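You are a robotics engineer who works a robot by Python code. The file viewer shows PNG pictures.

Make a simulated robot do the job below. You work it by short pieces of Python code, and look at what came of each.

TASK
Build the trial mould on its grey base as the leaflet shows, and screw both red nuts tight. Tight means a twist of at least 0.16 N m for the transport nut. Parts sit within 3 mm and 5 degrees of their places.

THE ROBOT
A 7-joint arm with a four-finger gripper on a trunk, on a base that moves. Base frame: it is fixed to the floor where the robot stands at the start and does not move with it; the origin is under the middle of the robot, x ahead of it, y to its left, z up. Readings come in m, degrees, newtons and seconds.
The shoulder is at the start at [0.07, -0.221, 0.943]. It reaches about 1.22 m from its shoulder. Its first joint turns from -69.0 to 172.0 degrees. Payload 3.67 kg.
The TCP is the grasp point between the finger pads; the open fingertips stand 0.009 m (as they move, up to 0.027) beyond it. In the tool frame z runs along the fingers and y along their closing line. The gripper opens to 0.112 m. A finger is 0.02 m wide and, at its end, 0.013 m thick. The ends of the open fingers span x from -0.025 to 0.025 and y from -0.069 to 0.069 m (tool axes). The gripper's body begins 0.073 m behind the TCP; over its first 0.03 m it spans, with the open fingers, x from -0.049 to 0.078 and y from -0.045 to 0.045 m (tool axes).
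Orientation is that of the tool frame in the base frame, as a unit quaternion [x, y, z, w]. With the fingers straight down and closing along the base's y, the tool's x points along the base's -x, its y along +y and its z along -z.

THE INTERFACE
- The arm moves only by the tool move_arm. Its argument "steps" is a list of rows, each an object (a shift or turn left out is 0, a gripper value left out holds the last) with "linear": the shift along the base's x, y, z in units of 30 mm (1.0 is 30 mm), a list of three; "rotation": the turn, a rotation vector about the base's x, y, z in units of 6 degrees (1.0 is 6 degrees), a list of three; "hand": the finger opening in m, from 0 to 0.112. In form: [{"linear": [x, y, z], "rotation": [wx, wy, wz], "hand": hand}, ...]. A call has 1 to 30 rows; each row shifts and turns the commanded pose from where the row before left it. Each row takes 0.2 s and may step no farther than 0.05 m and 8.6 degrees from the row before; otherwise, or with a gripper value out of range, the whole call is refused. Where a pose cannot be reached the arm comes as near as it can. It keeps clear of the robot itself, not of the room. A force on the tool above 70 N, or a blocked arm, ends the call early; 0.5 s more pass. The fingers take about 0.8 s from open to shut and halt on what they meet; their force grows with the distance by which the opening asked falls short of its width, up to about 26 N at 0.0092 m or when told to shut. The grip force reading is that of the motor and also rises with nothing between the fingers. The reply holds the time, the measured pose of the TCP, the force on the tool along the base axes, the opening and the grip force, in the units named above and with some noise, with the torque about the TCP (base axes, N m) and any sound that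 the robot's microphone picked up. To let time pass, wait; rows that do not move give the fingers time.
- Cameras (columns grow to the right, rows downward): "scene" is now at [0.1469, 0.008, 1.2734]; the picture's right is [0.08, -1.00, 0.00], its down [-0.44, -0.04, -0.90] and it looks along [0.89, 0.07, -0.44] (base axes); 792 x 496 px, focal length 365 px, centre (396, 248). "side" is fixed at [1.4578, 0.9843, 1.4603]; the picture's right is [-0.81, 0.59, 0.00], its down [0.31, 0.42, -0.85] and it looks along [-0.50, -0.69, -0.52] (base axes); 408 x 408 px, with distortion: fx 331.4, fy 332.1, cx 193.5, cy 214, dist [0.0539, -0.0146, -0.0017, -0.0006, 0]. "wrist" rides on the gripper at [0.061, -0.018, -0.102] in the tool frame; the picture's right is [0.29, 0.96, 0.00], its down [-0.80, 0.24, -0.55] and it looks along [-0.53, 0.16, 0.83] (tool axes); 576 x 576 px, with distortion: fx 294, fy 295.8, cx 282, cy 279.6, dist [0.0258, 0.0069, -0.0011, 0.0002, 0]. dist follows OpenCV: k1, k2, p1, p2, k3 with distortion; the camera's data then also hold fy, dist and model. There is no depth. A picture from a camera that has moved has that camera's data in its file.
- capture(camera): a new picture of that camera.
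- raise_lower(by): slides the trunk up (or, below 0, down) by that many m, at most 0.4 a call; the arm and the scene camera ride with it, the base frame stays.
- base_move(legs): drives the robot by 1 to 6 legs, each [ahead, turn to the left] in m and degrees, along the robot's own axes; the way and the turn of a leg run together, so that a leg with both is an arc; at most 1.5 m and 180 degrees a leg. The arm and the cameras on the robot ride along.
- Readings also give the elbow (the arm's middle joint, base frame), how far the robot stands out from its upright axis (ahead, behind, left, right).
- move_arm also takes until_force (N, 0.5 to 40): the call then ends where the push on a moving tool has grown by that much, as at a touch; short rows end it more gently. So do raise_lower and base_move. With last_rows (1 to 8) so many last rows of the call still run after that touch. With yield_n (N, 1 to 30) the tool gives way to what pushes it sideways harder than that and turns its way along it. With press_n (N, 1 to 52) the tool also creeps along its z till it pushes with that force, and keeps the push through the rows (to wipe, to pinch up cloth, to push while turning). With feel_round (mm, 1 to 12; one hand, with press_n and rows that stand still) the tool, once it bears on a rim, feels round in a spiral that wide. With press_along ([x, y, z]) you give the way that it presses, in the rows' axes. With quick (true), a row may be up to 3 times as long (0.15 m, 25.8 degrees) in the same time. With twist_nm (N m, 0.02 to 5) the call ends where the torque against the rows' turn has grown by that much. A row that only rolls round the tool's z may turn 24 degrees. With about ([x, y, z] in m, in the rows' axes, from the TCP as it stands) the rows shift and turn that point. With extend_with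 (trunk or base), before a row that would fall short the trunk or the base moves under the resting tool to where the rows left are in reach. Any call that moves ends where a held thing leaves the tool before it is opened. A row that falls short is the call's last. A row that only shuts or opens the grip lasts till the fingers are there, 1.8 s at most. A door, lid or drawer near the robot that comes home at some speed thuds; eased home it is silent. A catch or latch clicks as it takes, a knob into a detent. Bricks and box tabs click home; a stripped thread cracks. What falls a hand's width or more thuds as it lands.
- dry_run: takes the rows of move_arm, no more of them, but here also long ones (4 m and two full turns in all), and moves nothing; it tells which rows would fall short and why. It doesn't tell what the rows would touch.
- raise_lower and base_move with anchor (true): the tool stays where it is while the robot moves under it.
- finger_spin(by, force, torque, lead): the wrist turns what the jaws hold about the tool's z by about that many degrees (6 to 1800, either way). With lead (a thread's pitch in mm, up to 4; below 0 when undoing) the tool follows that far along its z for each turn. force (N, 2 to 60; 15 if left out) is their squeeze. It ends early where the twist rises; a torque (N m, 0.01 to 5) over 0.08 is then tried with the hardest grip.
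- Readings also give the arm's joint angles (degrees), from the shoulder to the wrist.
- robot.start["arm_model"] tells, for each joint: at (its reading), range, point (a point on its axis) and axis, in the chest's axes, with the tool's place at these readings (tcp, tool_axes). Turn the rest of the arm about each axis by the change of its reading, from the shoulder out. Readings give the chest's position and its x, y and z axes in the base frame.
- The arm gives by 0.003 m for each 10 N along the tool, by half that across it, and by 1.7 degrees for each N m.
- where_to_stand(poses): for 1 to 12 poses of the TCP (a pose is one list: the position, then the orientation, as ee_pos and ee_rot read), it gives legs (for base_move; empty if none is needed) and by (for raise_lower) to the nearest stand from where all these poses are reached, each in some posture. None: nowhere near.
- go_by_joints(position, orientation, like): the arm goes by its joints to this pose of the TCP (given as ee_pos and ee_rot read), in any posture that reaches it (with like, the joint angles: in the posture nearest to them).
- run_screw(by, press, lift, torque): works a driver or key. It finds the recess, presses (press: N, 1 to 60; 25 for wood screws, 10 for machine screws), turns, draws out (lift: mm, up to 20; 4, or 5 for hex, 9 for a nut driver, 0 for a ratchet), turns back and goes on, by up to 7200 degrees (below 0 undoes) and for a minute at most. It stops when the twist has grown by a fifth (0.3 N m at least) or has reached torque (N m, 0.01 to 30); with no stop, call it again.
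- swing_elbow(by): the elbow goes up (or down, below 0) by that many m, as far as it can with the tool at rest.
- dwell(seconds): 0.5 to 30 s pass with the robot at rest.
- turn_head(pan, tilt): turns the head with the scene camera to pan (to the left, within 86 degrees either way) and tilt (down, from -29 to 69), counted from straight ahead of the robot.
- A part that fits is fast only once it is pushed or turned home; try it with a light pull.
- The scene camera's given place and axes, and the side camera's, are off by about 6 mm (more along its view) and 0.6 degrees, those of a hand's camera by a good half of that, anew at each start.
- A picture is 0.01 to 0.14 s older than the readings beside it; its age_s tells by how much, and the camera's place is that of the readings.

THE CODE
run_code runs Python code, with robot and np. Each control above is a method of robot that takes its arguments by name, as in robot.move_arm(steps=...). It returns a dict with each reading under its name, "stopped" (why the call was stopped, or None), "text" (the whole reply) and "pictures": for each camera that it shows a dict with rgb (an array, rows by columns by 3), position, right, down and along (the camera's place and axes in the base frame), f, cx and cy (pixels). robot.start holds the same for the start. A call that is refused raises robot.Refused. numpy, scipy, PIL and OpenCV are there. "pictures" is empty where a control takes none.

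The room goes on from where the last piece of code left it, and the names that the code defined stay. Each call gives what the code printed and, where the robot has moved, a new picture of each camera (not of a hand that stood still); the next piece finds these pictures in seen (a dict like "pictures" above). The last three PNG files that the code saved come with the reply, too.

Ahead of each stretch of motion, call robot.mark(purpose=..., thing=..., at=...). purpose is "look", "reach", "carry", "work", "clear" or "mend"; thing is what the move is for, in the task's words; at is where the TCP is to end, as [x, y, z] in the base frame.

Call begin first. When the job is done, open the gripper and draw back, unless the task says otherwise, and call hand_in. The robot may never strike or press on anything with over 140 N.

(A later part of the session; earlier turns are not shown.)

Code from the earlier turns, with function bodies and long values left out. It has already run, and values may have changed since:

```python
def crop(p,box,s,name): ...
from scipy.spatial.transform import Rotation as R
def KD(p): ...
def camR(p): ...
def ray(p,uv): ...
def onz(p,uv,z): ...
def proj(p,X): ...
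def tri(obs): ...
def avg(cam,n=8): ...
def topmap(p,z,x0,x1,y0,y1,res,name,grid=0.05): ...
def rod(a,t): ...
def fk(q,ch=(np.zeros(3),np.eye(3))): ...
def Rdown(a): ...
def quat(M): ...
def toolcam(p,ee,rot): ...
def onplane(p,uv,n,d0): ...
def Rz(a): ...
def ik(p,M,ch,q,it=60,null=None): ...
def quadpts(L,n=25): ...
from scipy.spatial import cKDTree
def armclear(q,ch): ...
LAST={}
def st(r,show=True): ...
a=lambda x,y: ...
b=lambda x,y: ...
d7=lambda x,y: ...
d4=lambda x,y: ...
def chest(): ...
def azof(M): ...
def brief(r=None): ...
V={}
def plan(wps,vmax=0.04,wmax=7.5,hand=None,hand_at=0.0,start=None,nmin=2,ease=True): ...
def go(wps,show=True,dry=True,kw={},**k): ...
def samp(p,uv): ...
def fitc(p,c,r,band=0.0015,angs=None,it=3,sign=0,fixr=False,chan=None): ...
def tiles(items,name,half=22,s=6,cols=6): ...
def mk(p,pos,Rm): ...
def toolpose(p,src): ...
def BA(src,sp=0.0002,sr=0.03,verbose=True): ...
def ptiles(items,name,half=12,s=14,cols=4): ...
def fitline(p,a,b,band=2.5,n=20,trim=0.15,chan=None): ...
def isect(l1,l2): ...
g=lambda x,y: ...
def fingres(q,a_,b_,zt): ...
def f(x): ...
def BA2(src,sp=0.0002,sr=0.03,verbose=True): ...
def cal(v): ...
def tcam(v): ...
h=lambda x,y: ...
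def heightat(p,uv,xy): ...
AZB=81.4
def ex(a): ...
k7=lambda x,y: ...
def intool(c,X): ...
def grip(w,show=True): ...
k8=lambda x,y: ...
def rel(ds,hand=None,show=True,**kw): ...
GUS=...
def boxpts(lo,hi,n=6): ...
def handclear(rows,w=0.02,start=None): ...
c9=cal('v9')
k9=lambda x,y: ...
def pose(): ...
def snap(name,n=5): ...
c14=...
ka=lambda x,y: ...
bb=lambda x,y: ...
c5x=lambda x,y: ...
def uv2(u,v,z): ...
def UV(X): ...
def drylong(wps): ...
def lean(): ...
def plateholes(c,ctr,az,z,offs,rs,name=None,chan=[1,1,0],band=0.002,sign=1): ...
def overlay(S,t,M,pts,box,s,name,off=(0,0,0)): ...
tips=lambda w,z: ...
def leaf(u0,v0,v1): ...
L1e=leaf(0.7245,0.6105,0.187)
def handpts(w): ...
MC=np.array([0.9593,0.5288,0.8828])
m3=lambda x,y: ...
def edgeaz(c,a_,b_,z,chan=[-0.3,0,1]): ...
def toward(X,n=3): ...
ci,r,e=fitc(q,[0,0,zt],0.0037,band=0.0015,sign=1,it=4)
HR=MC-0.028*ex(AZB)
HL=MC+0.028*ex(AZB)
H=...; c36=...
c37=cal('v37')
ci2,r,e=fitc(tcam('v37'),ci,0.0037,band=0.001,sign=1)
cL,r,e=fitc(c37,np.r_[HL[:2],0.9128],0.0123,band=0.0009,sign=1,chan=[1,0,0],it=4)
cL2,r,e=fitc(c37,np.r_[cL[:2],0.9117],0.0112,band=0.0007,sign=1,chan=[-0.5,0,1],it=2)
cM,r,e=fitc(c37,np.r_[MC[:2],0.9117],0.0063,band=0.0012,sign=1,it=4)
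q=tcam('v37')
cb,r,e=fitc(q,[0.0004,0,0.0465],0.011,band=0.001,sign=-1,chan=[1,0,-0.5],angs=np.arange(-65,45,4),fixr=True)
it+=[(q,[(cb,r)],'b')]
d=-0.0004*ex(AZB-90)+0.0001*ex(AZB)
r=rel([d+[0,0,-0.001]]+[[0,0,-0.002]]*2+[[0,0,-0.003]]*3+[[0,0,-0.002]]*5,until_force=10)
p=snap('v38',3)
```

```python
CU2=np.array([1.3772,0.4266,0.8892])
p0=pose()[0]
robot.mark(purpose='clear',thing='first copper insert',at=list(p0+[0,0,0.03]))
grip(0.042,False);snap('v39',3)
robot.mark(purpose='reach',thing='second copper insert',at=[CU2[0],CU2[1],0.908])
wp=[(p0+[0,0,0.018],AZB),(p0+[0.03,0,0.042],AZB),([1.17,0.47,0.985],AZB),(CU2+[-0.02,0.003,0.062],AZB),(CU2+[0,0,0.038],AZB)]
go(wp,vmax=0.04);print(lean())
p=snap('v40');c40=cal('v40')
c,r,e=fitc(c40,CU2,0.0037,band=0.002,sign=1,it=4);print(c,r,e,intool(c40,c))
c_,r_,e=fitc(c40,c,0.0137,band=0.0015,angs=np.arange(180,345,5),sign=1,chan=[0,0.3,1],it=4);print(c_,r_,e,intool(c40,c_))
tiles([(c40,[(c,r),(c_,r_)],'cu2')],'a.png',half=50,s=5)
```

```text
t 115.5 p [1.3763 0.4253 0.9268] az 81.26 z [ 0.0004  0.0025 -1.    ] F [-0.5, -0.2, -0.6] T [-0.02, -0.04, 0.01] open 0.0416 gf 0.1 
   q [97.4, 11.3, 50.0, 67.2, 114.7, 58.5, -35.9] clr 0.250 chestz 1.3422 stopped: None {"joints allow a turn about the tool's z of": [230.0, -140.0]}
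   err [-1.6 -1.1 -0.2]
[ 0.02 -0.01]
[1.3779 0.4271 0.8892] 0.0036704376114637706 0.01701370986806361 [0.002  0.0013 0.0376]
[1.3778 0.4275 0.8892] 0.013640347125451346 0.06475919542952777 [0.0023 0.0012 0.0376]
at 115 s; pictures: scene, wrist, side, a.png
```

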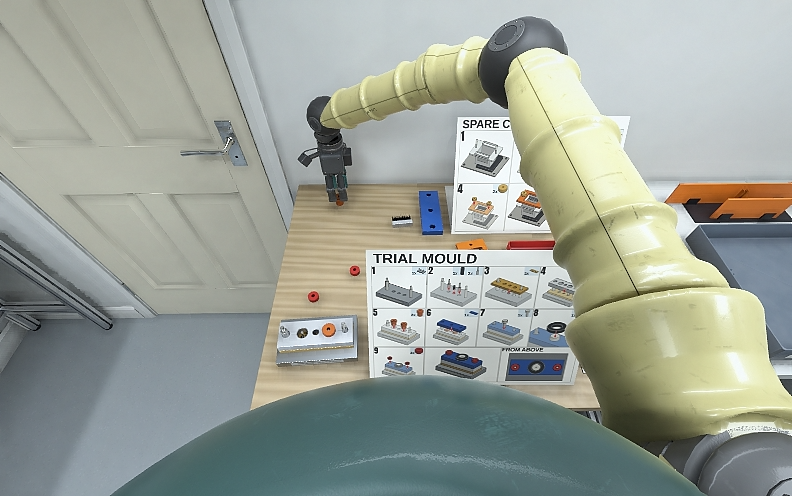

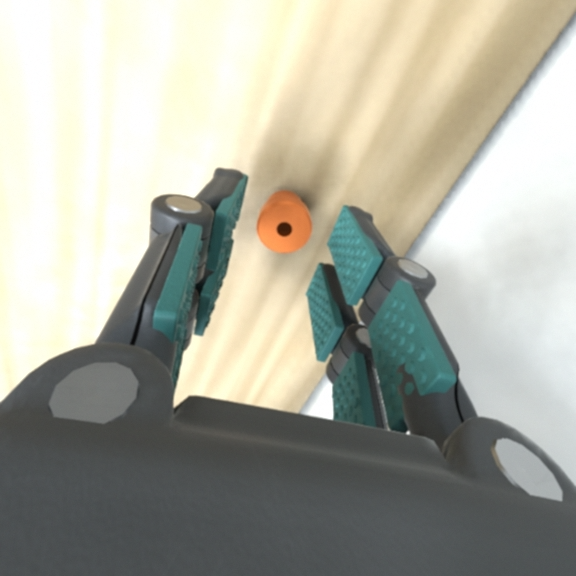

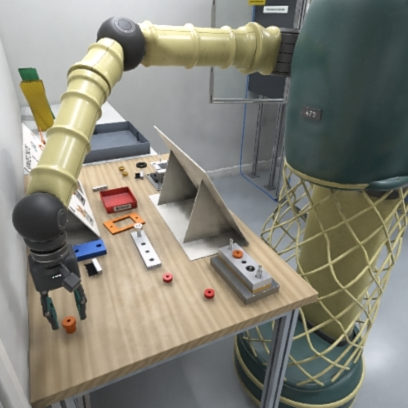

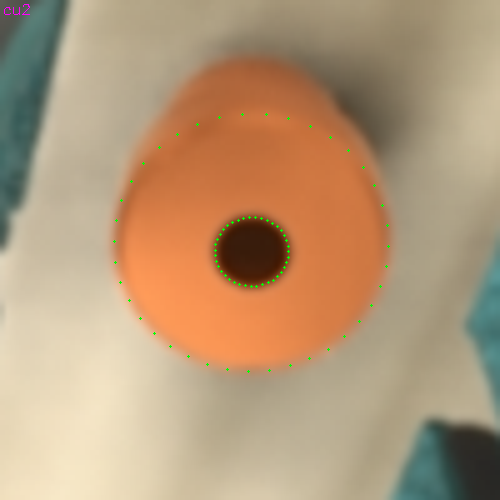

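```python
rel(toward(np.r_[c[:2],0.9077]))
grip(0.0)
p=snap('v41',3);q=tcam('v41');zt=p['ee'][2]-0.8892
ci,r,e=fitc(q,[0,0,zt],0.0037,band=0.0015,sign=1,it=4);print(ci,r,e)
p0=pose()[0];tP=np.r_[HL[:2],0.969]-ci[0]*ex(AZB)
wp=[(p0+[0,0,0.02],AZB),(p0+[-0.04,0.012,0.066],AZB),([1.15,0.51,0.995],AZB),(tP+[0.04,-0.005,0.018],AZB),(tP,AZB)]
if 0.022<LAST['opening']<0.03:
    robot.mark(purpose='carry',thing='second copper insert',at=[HL[0],HL[1],0.941])
    go(wp,vmax=0.038)
    p=snap('v42');c42=cal('v42');crop(p,(160,80,420,380),4,'a.png')
    ci2,r,e=fitc(tcam('v42'),ci,0.0037,band=0.001,sign=1);print(ci2,r,e)
    cS,r,e=fitc(c42,np.r_[(MC+0.062*ex(AZB))[:2],0.946],0.0032,band=0.0015,sign=-1,it=4);print(cS,r,e,intool(c42,cS),'L pred',intool(c42,cS-0.034*ex(AZB)-[0,0,0.034]))
    cH,r2,e=fitc(c42,cS-0.034*ex(AZB)-[0,0,0.0332],0.0123,band=0.001,sign=1,angs=np.arange(20,150,5),fixr=True);print(cH,e,intool(c42,cH))
    tiles([(c42,[(cS,r)],'stud'),(c42,[(cH,r2)],'hole')],'b.png',half=35,s=6)
```

```text
t 116.5 p [1.3781 0.428  0.9082] az 81.31 z [ 0.0029  0.0022 -1.    ] F [0.9, 1.1, -1.0] T [0.01, -0.01, 0.0] open 0.0416 gf 0.0 
   q [95.8, 10.6, 49.9, 65.7, 114.2, 57.8, -36.2] clr 0.240 chestz 1.3422 stopped: None {"joints allow a turn about the tool's z of": [230.0, -130.0]}
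t 117.2 p [1.378  0.428  0.9082] az 81.26 z [ 0.0029  0.0023 -1.    ] F [0.4, -0.9, 1.3] T [-0.03, -0.02, -0.04] open 0.0257 gf 25.7 
   q [95.8, 10.6, 49.9, 65.7, 114.2, 57.8, -36.1] clr 0.240 chestz 1.3422 stopped: None {'mean force': [-0.12, 0.29, 0.3], "joints allow a turn about the tool's z of": [230.0, -130.0]}
[-0.0004 -0.      0.019 ] 0.0037279610040549384 0.01873215777995907
t 120.4 p [0.9623 0.5575 0.9691] az 81.82 z [-0.0057 -0.0035 -1.    ] F [-1.1, -0.6, -1.7] T [-0.01, 0.0, -0.03] open 0.0257 gf 25.4 
   q [116.2, 1.0, 46.6, 121.9, 95.1, 41.4, 25.2] clr 0.164 chestz 1.3427 stopped: None {"joints allow a turn about the tool's z of": [160.0, -190.0]}
   err [-1.6535  1.0754 -0.9   ]
[-0.0004 -0.0001  0.019 ] 0.003701551160902326 0.02188620184844749
[0.9691 0.5911 0.946 ] 0.0042793309163241654 0.055206059570439524 [0.0344 0.002  0.0229] L pred [0.0005 0.0019 0.0571]
[0.9648 0.5556 0.9128] 0.09881439043424833 [-0.0013  0.003   0.0563]
at 120 s; pictures: scene, wrist, side, a.png, b.png
```

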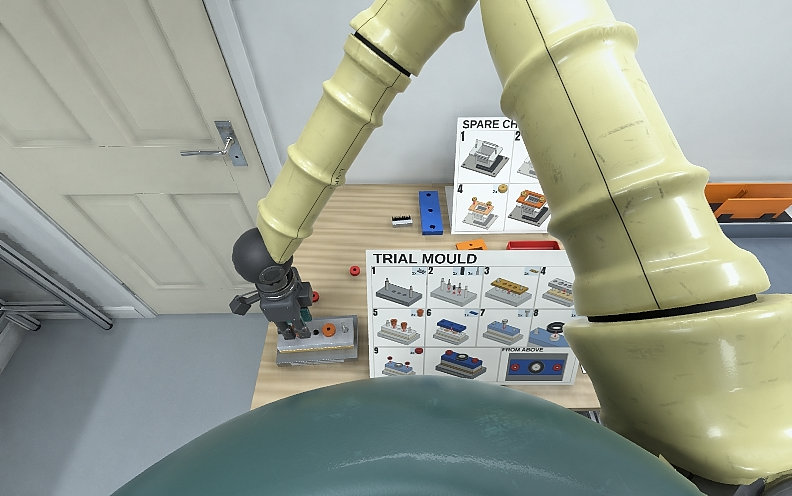

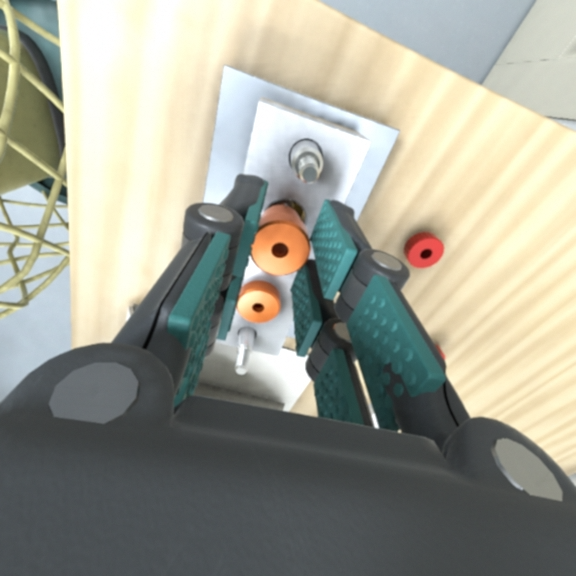

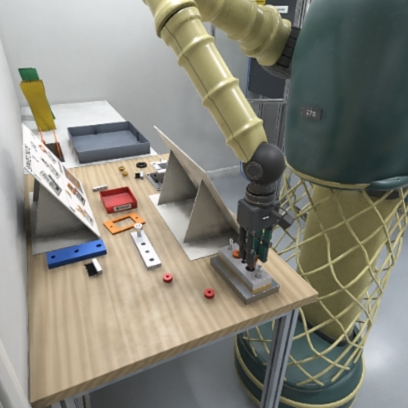

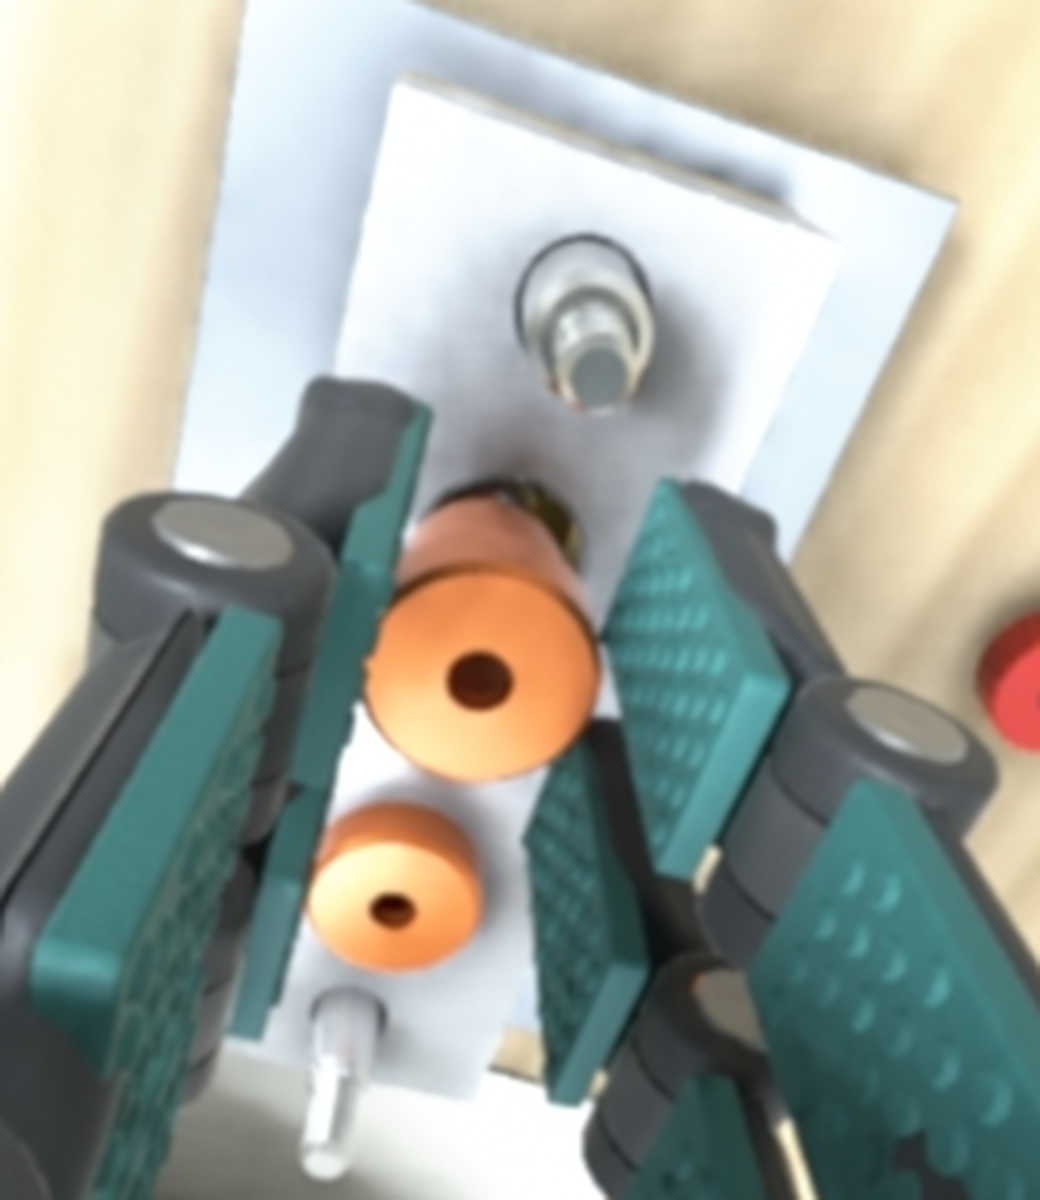

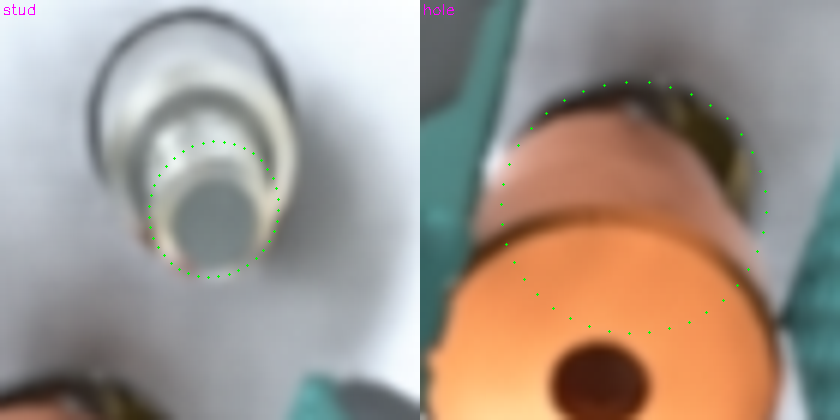

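```python
cG,r,e=fitc(c42,np.r_[(MC+0.062*ex(AZB))[:2],0.9128],0.0085,band=0.0012,sign=1,angs=np.arange(10,190,5),it=4);print(cG,r,e,intool(c42,cG))
cR,r2,e=fitc(c42,np.r_[HR[:2],0.9226],0.0037,band=0.0015,sign=1,it=4);print(cR,r2,e,intool(c42,cR))
cS,r3,e=fitc(c42,np.r_[cG[:2],0.946],0.003,band=0.0008,sign=1,it=3);print(cS,r3,e,intool(c42,cS))
tgt=cG-0.034*ex(AZB)
d=tgt-(c42['t']+c42['M']@np.array([-0.0004,-0.0001,0.048]));d[2]=0;print(d*1e3,(cR+0.056*ex(AZB)-tgt)*1e3)
if np.linalg.norm(d)<0.004 and np.linalg.norm((cR+0.056*ex(AZB)-tgt)[:2])<0.0012:
    r=rel([d*0.95+[0,0,-0.001]]+[[0,0,-0.003]]*7+[[0,0,-0.002]]*5,until_force=10)
    p=snap('v43',3);crop(p,(160,80,420,380),4,'a.png')
```

```text
[0.9695 0.5898 0.9128] 0.00844666684683156 0.01782031473097269 [0.0333 0.0028 0.0561]
[0.956  0.5001 0.9226] 0.0035476690237726326 0.03954986692498695 [-0.0575  0.0021  0.0467]
[0.9693 0.5903 0.946 ] 0.002892762899070008 0.02526952133992489 [0.0335 0.0024 0.0229]
[ 2.5048 -0.6986  0.    ] [-0.0757 -0.7997  9.8   ]
t 123.6 p [0.9653 0.5567 0.9428] az 81.80 z [-0.007  -0.0036 -1.    ] F [0.0, 0.1, 1.0] T [0.0, 0.06, 0.0] open 0.0257 gf 26.2 
   q [113.9, 0.0, 44.9, 120.5, 92.5, 40.3, 26.4] clr 0.147 chestz 1.3426 stopped: stopped in row 13: the force on the tool changed by as much as was asked; the commanded pose now lies on the row's line, as far along as the tool got {"joints allow a turn about the tool's z of": [150.0, -200.0], 'stopped in row 13': "the force on the tool changed by as much as was asked; the commanded pose now lies on the row's line, as far along as the tool got"}
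at 124 s; pictures: scene, wrist, side, a.png
```

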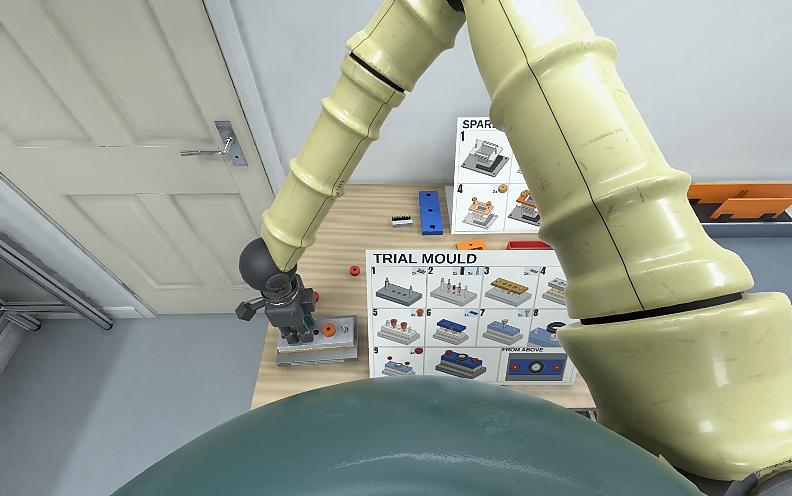

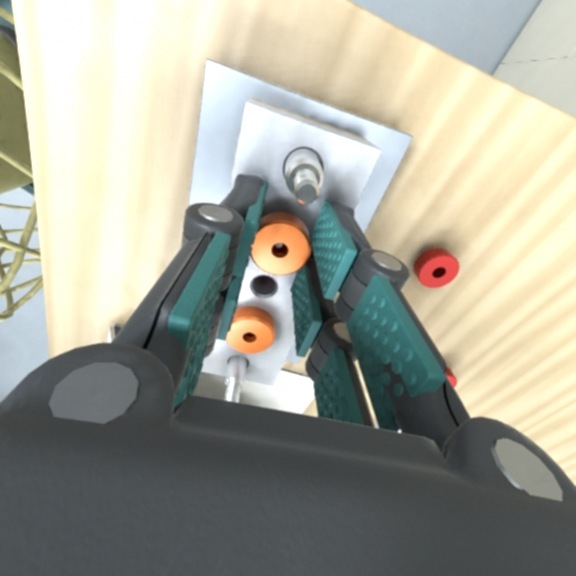

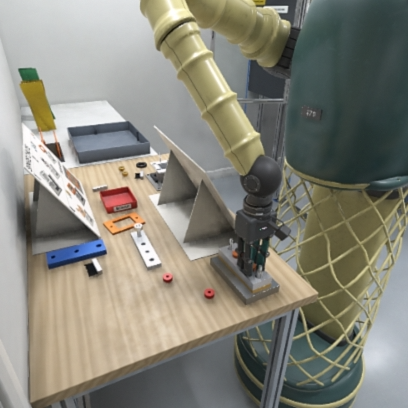

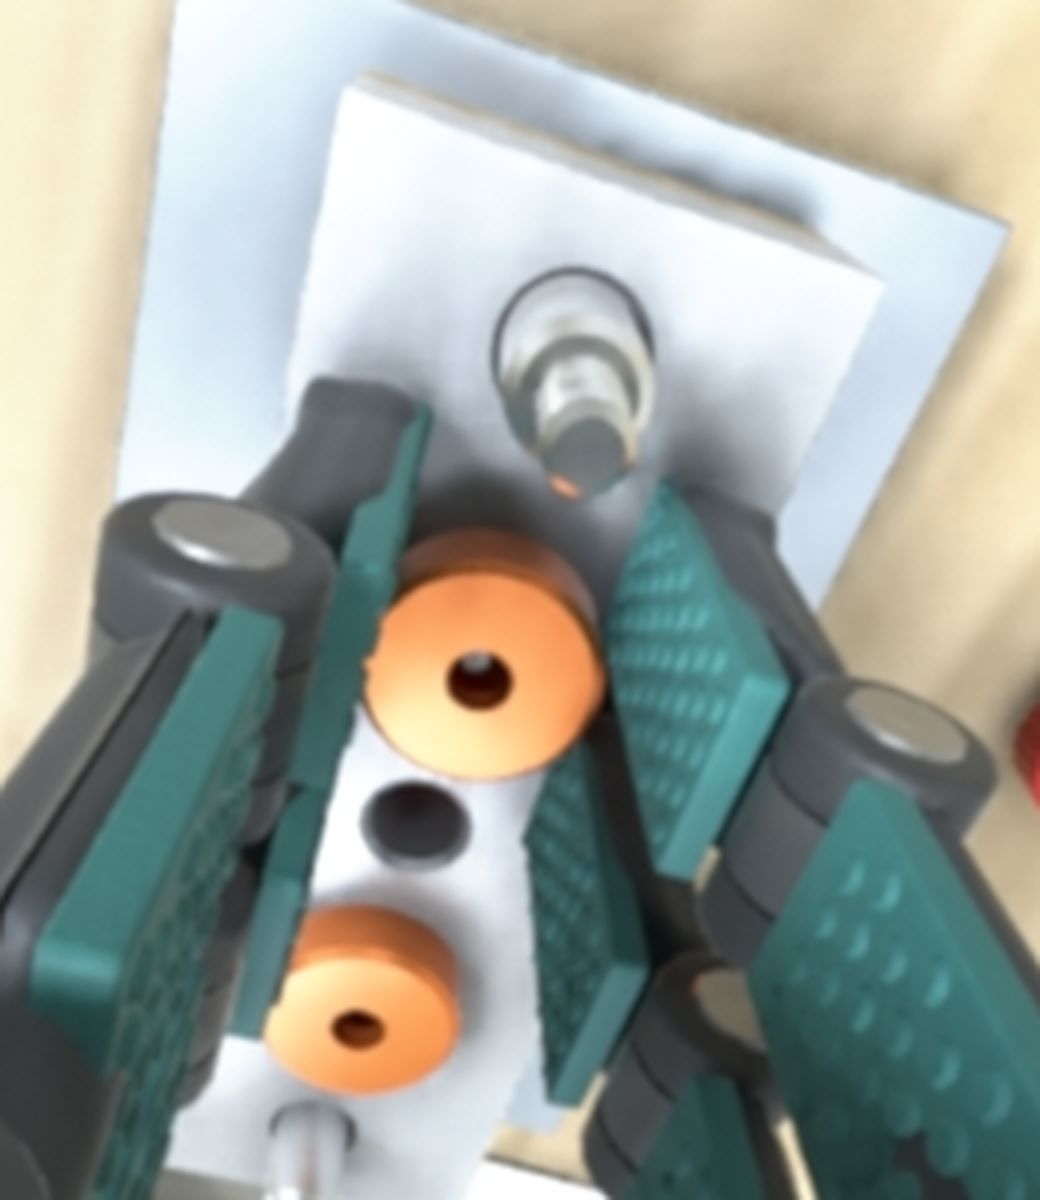

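```python
crop(V['v14'],(400,290,576,450),7,'a.png')
crop(V['v9'],(60,295,230,410),7,'b.png')
crop(V['v4'],(285,340,365,430),10,'c.png')
```

```text
at 124 s; pictures: a.png, b.png, c.png
```

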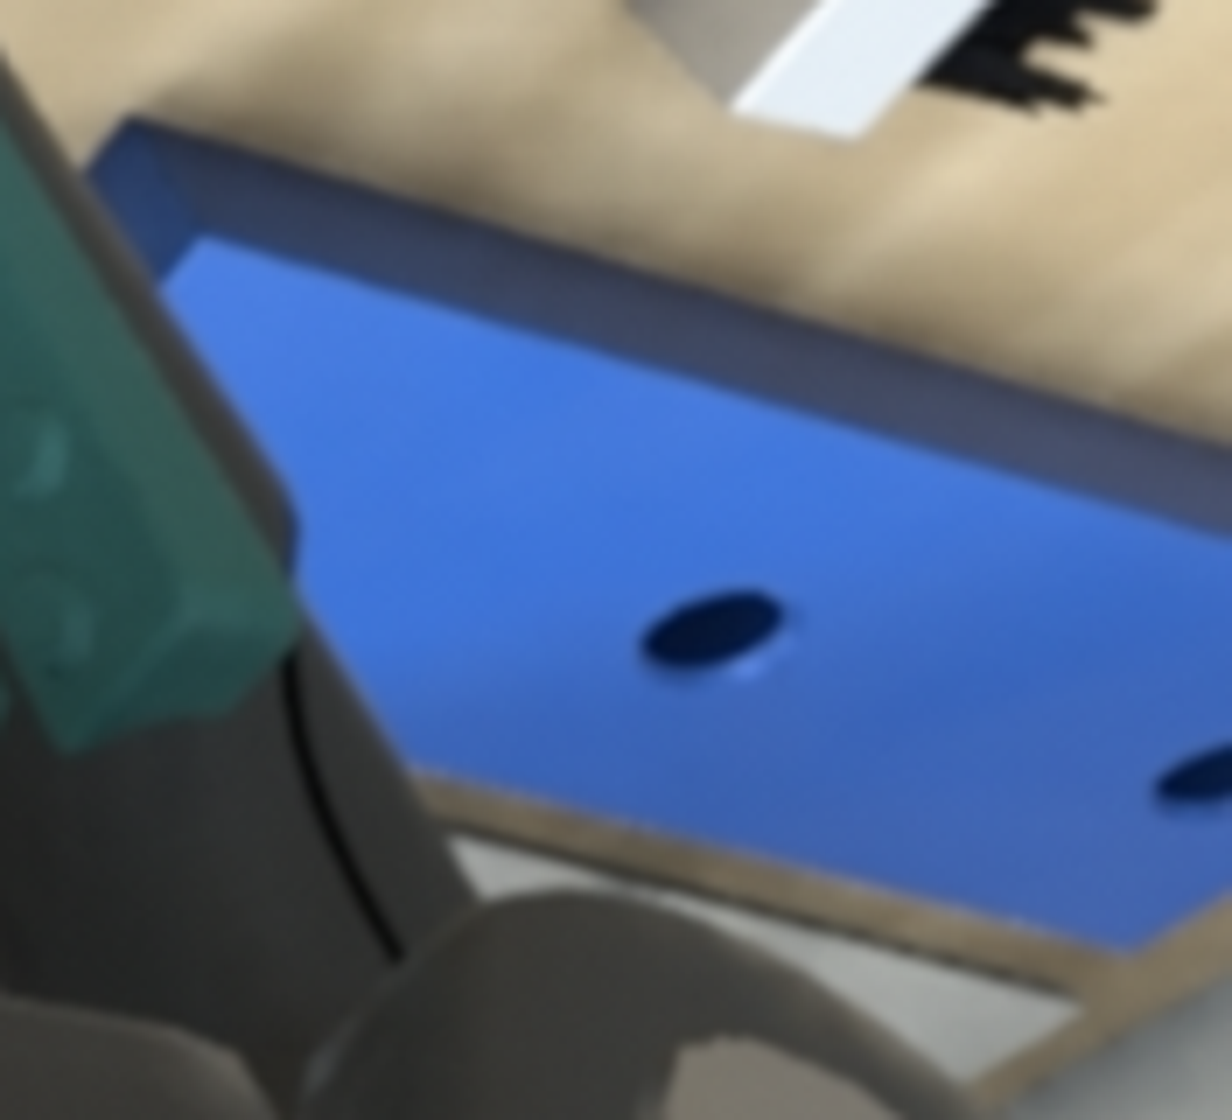

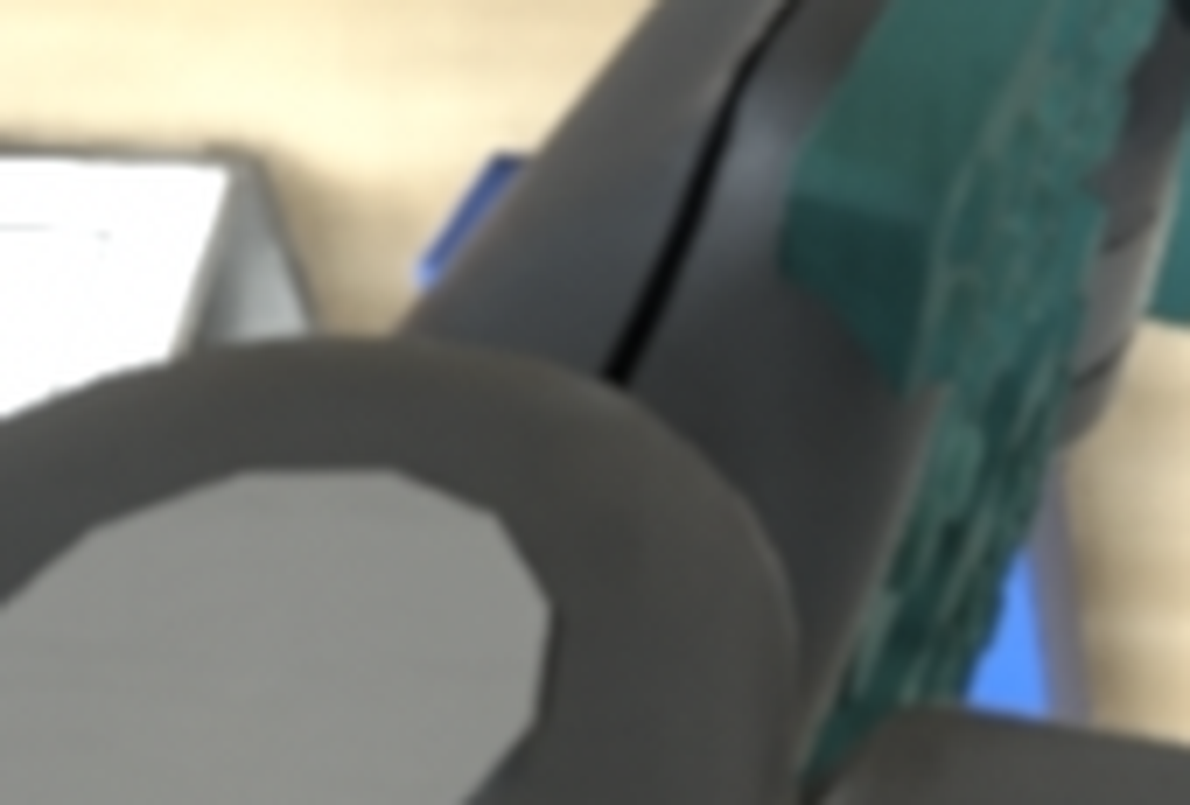

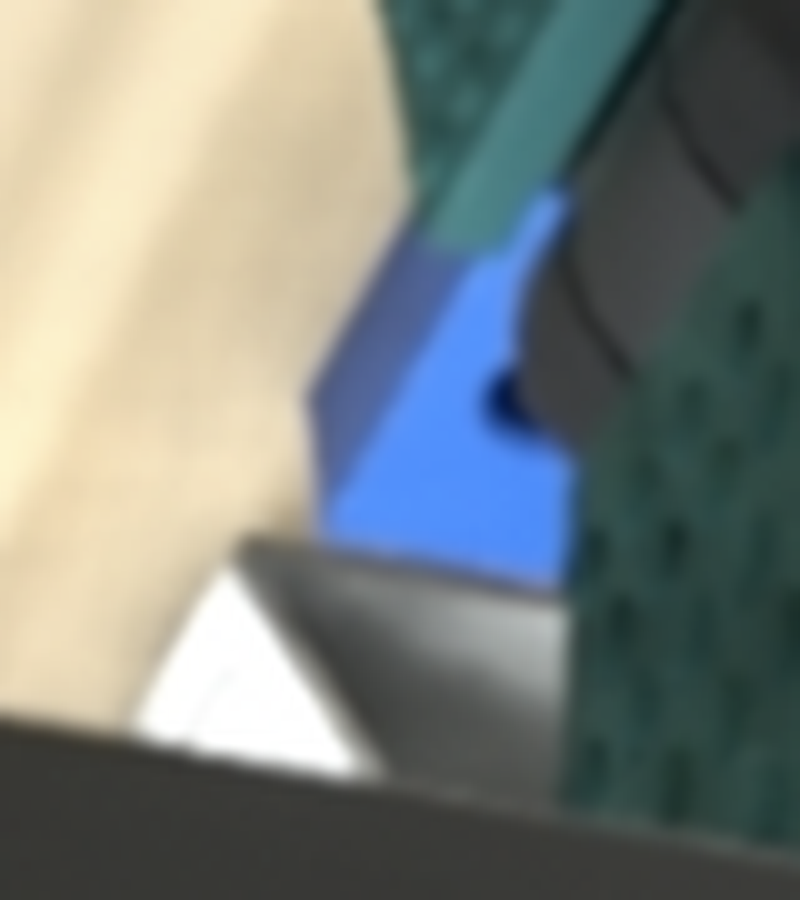

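```python
e7=lambda x,y:np.array([400+x/7-.5,290+y/7-.5]);f7=lambda x,y:np.array([60+x/7-.5,295+y/7-.5])
b0=onz(c14,e7(131,114),0.8592);t0=heightat(c14,e7(205,237),b0);print(UV(b0),UV(t0))
zb=t0[2]
print('mid',UV(onz(c14,e7(717,636),zb)),'farR',UV(onz(c14,e7(1133,953),zb)),'edge',UV(onz(c14,e7(1225,540),zb)))
print('L2 foot',UV(onz(c14,e7(1085,1008),0.8615)),UV(onz(c14,e7(450,836),0.8615)),UV(onz(c9,f7(258,160),0.8592)),'blue NR',UV(onz(c9,f7(494,155),0.8592)))
print('brush',UV(onz(c14,e7(727,109),0.873)),UV(onz(c14,e7(856,141),0.873)),UV(onz(c14,e7(1090,105),0.866)))
```

```text
[1.1266 0.4851 0.8592] [1.1266 0.4851 0.8762]
mid [1.2053 0.459  0.8762] farR [1.2851 0.433  0.8762] edge [1.2369 0.4877 0.8762]
L2 foot [1.3206 0.407  0.8615] [1.2257 0.4061 0.8615] [1.1339 0.4036 0.8592] blue NR [1.1314 0.4284 0.8592]
brush [1.1609 0.5109 0.873 ] [1.1733 0.512  0.873 ] [1.197  0.5194 0.866 ]
at 124 s; pictures: none, as the robot has not moved
```

```python
L2e=leaf(1.134,0.4058,-0.0125);OBS=cKDTree(np.vstack([quadpts(L1e,140),quadpts(L2e,140),GUS]))
AZL=168.5;BC=uv2(1.205,0.4585,0.8765)
p0=pose()[0]
wp=[(p0+[0,0,0.02],AZB),(p0+[0.03,-0.004,0.045],85),(uv2(1.03,0.66,0.995),120),(uv2(1.17,0.52,0.965),160),(uv2(1.203,0.475,0.93),AZL),(uv2(1.205,0.468,0.913),AZL)]
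rows=plan(wp,vmax=0.036);hc=handclear(rows,0.063);print(len(rows),hc.round(3))
robot.mark(purpose='clear',thing='second copper insert',at=list(p0+[0,0,0.03]))
grip(0.042,False);snap('v44',3)
robot.mark(purpose='reach',thing='blue top plate',at=[BC[0],BC[1],0.888])
go(wp,vmax=0.036,hand=0.063,hand_at=0.3)
p=snap('v45');c45=cal('v45');crop(p,(0,0,576,440),2.4,'b.png')
H=plateholes(c45,BC,AZL,0.8755,[0.062,0,-0.062],[0.0073,0.0063,0.0056],'a.png',chan=[0,0.5,1])
```

```text
17 [0.098 0.099 0.096 0.085 0.077 0.077 0.094 0.103 0.107 0.116 0.14  0.117 0.08  0.05  0.025 0.011 0.007]
t 128.6 p [1.2788 0.188  0.913 ] az 168.23 z [-0.004   0.0104 -0.9999] F [0.4, 0.8, -0.1] T [-0.01, 0.04, 0.01] open 0.0625 gf 0.0 
   q [101.7, 36.8, 46.9, 89.2, 102.8, 54.5, -124.6] clr 0.095 chestz 1.3427 stopped: None {"joints allow a turn about the tool's z of": [330.0, -40.0]}
   err [-0.1861 -1.107  -0.1   ]
[1.2163 0.1928 0.8755] tool [ 0.062  -0.0084  0.0378] r 8.48 e 0.02
[1.277  0.1805 0.8755] tool [ 0.0001 -0.008   0.0374] r 6.52 e 0.12
[1.3382 0.168  0.8755] tool [-0.0625 -0.0078  0.037 ] r 5.60 e 0.06
len 124.42 az 168.48 mid [1.2773 0.1804 0.8755]
at 129 s; pictures: scene, wrist, side, b.png, a.png
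```

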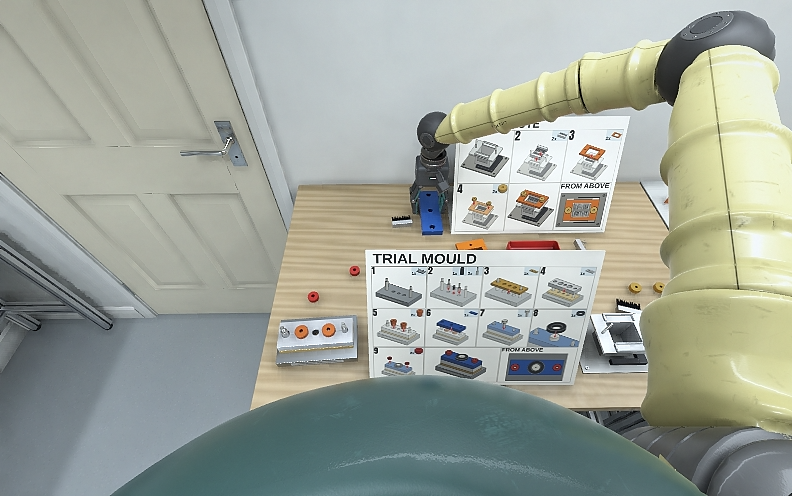

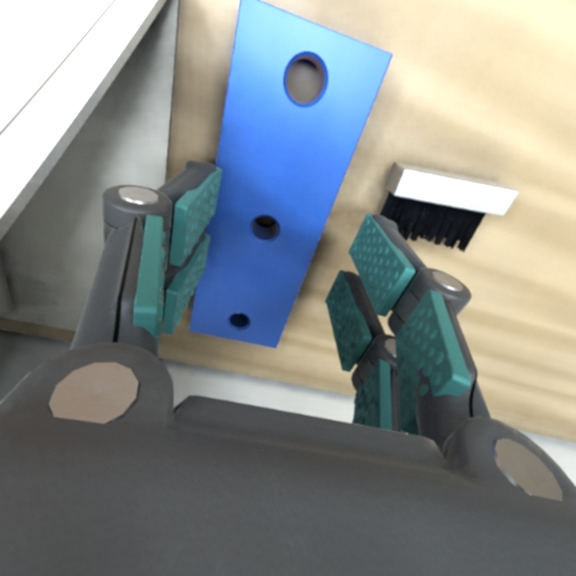

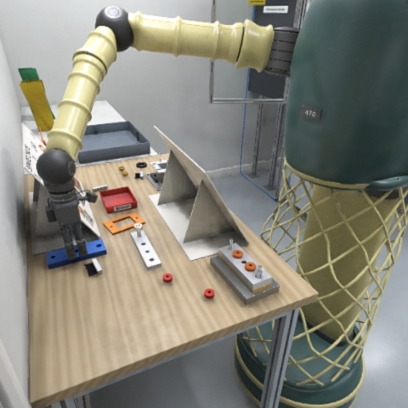

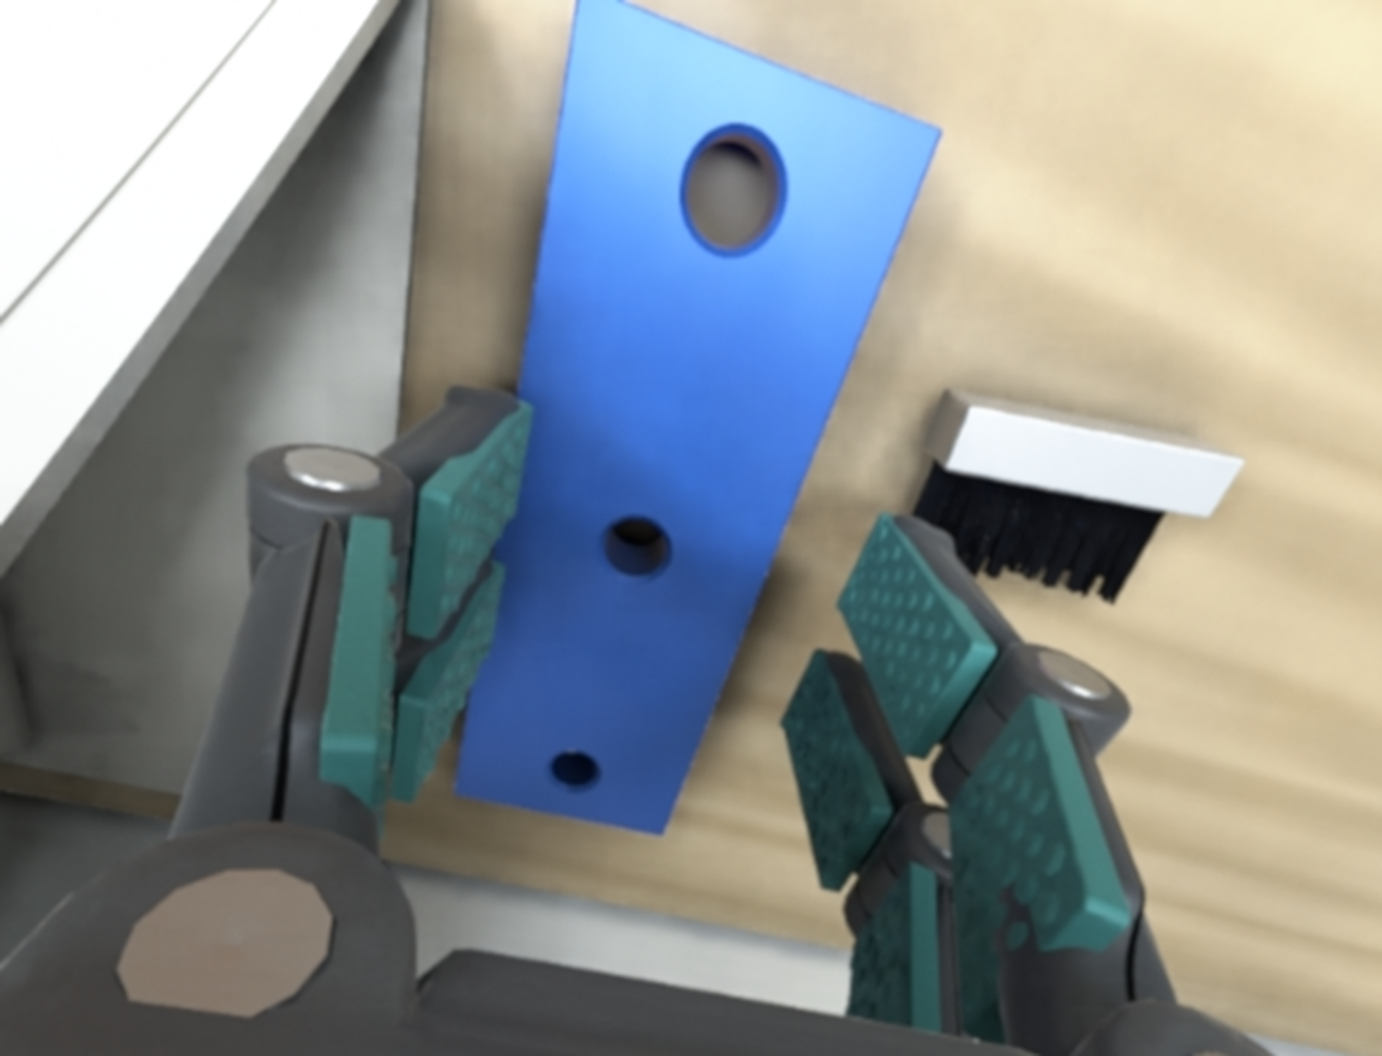

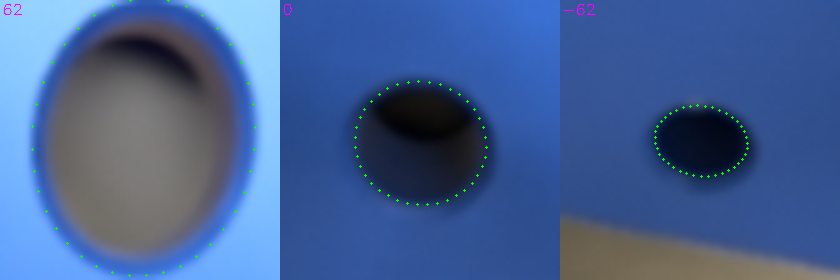

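```python
BC=np.array([1.2770,0.1805,0.877])
print('edge',UV(onz(c45,g(430,10),0.8605)),UV(onz(c45,g(401,400),0.8605)),'plate',UV(BC))
ey=ex(AZL-90)
Mt=R.from_rotvec([0.003,0.001,0]).as_matrix()@Rdown(AZL);print(Mt[:,2])
wp=[(np.r_[BC[:2],0.9045]+0.002*ey,Mt),(np.r_[BC[:2],0.896]+0.001*ey,Mt),(np.r_[BC[:2],0.887]+0.0005*ey,Mt)]
r=go(wp,vmax=0.006,kw=dict(until_force=4))
if not r['stopped']:
    grip(0.0)
    p=snap('v46',4);q=tcam('v46');zt=p['ee'][2]-0.877;crop(p,(0,0,576,440),2,'b.png')
    Ht=plateholes(q,np.zeros(3),0,zt,[0.062,0,-0.062],[0.0085,0.0075,0.0066],'a.png',chan=[0,0.5,1],band=0.0012)
```

```text
edge [1.136  0.4061 0.8605] [1.1954 0.4066 0.8605] plate [1.205  0.4595 0.877 ]
[-0.001  0.003 -1.   ]
t 130.2 p [1.2772 0.1815 0.8876] az 168.68 z [ 0.0006  0.0001 -1.    ] F [0.5, -0.9, 0.3] T [0.02, 0.03, 0.0] open 0.0625 gf 0.1 
   q [100.0, 36.5, 46.2, 88.3, 101.3, 52.9, -124.7] clr 0.083 chestz 1.3427 stopped: None {"joints allow a turn about the tool's z of": [330.0, -40.0]}
   err [-1.2997  1.41    0.3   ]
t 131.2 p [1.277  0.181  0.8865] az 168.68 z [-0.0003  0.0001 -1.    ] F [-0.9, -0.1, -0.2] T [0.06, -0.12, 0.02] open 0.0557 gf 25.9 
   q [99.9, 36.5, 46.2, 88.3, 101.3, 52.9, -124.7] clr 0.083 chestz 1.3426 stopped: None {'mean force': [-0.25, -0.02, 0.7], "joints allow a turn about the tool's z of": [330.0, -40.0]}
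[0.062  0.0001 0.0095] tool  r 8.39 e 0.02
[-0.0002 -0.      0.0095] tool  r 7.52 e 0.09
[-0.0621  0.      0.0095] tool  r 6.74 e 0.14
len 124.05 az 0.06 mid [-0.0001  0.0001  0.0095]
at 131 s; pictures: scene, wrist, side, b.png, a.png
```

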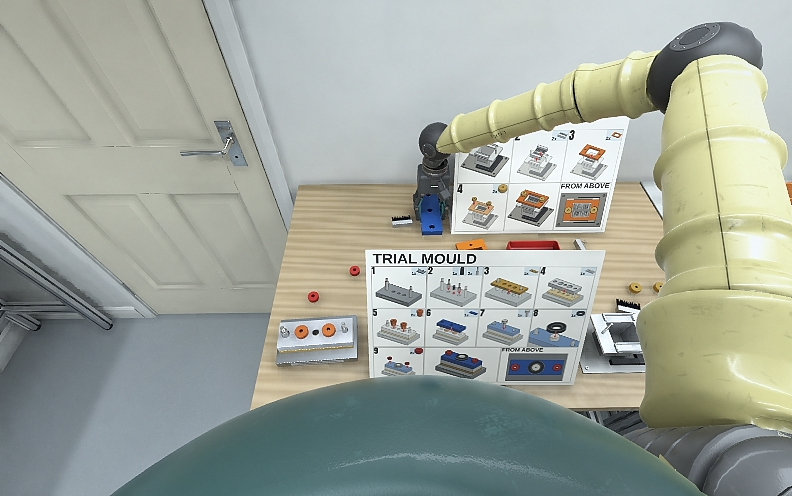

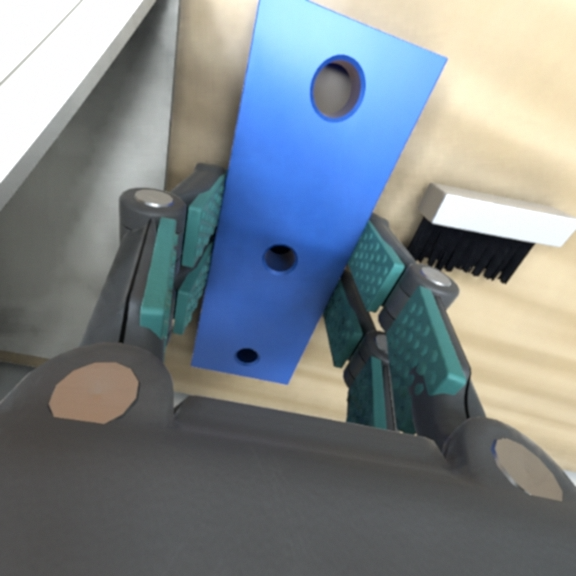

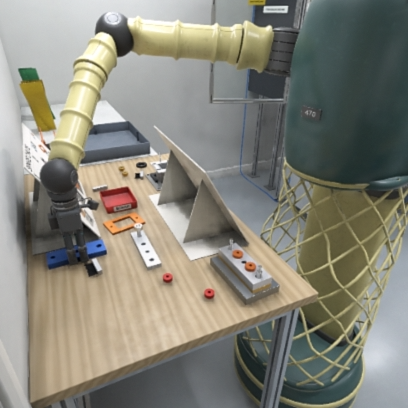

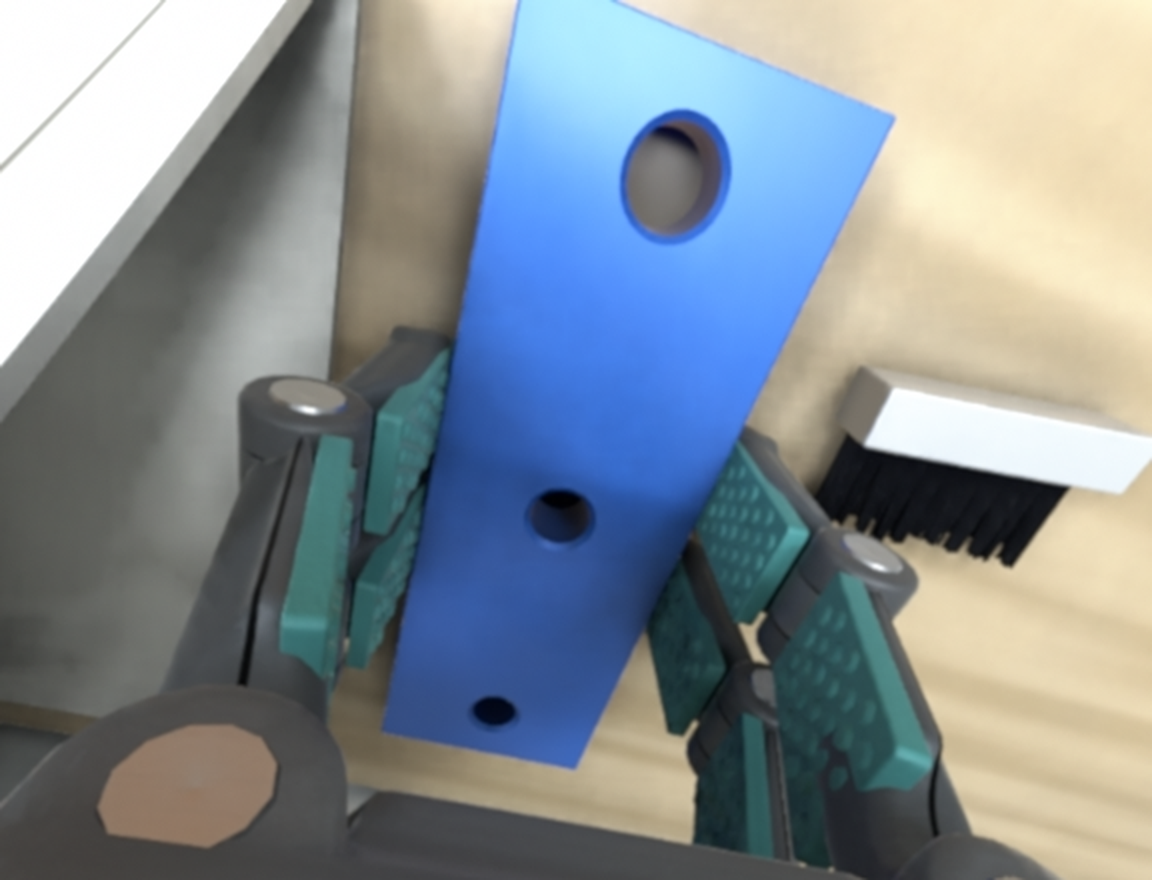

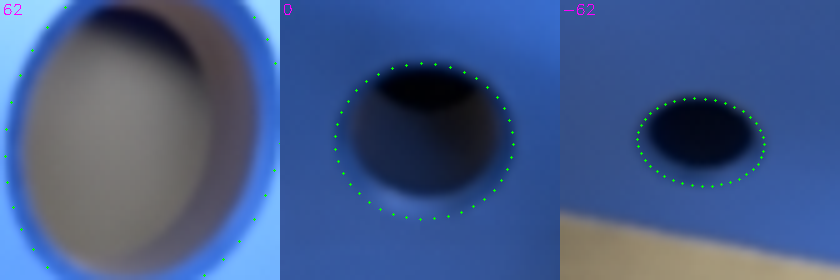

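```python
p0=pose()[0];tP=np.r_[MC[:2],0.979]
wp=[(p0+[0,0,0.009]+0.003*ey,AZL),(p0+[0,0,0.028]+0.010*ey,AZL),(uv2(1.18,0.51,0.96),164),(uv2(1.05,0.65,1.0),122),(uv2(0.92,0.725,1.003),90),(tP+[0.02,-0.003,0.012],82),(tP,AZB)]
rows=plan(wp,vmax=0.03);hc=handclear(rows,0.056);print(len(rows),hc.round(3))
robot.mark(purpose='carry',thing='blue top plate',at=[MC[0],MC[1],0.941])
go(wp,vmax=0.03)
p=snap('v47');c47=cal('v47');crop(p,(100,0,500,400),3,'a.png')
Ht=plateholes(tcam('v47'),np.zeros(3),0,zt,[0.062,0,-0.062],[0.0085,0.0075,0.0066],None,chan=[0,0.5,1],band=0.0008)
cS,r,e=fitc(c47,np.r_[(MC+0.062*ex(AZB))[:2],0.946],0.0032,band=0.0015,sign=-1,it=4);print(cS,r,e,intool(c47,cS))
tiles([(c47,[(cS,r)],'stud')],'b.png',half=35,s=6)
```

```text
20 [0.006 0.013 0.03  0.049 0.07  0.097 0.128 0.142 0.122 0.114 0.115 0.106 0.093 0.076 0.069 0.064 0.067 0.071 0.071 0.071]
t 135.8 p [0.9592 0.5289 0.9804] az 81.12 z [-0.0014  0.0001 -1.    ] F [0.4, 0.1, -3.9] T [-0.02, -0.01, -0.01] open 0.0557 gf 25.6 
   q [118.7, 2.7, 44.5, 124.9, 94.2, 39.3, 26.0] clr 0.151 chestz 1.3451 stopped: None {"joints allow a turn about the tool's z of": [160.0, -190.0]}
   err [0.1 1.6 0.9]
[0.062  0.0001 0.0095] tool  r 8.44 e 0.02
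[ 0.0001 -0.      0.0095] tool  r 7.45 e 0.03
[-0.0621 -0.0001  0.0095] tool  r 6.73 e 0.05
len 124.07 az 0.11 mid [-0.     -0.      0.0095]
[0.9696 0.5894 0.946 ] 0.003205749459284439 0.03533570955806926 [0.0614 0.001  0.0344]
at 136 s; pictures: scene, wrist, side, a.png, b.png
```

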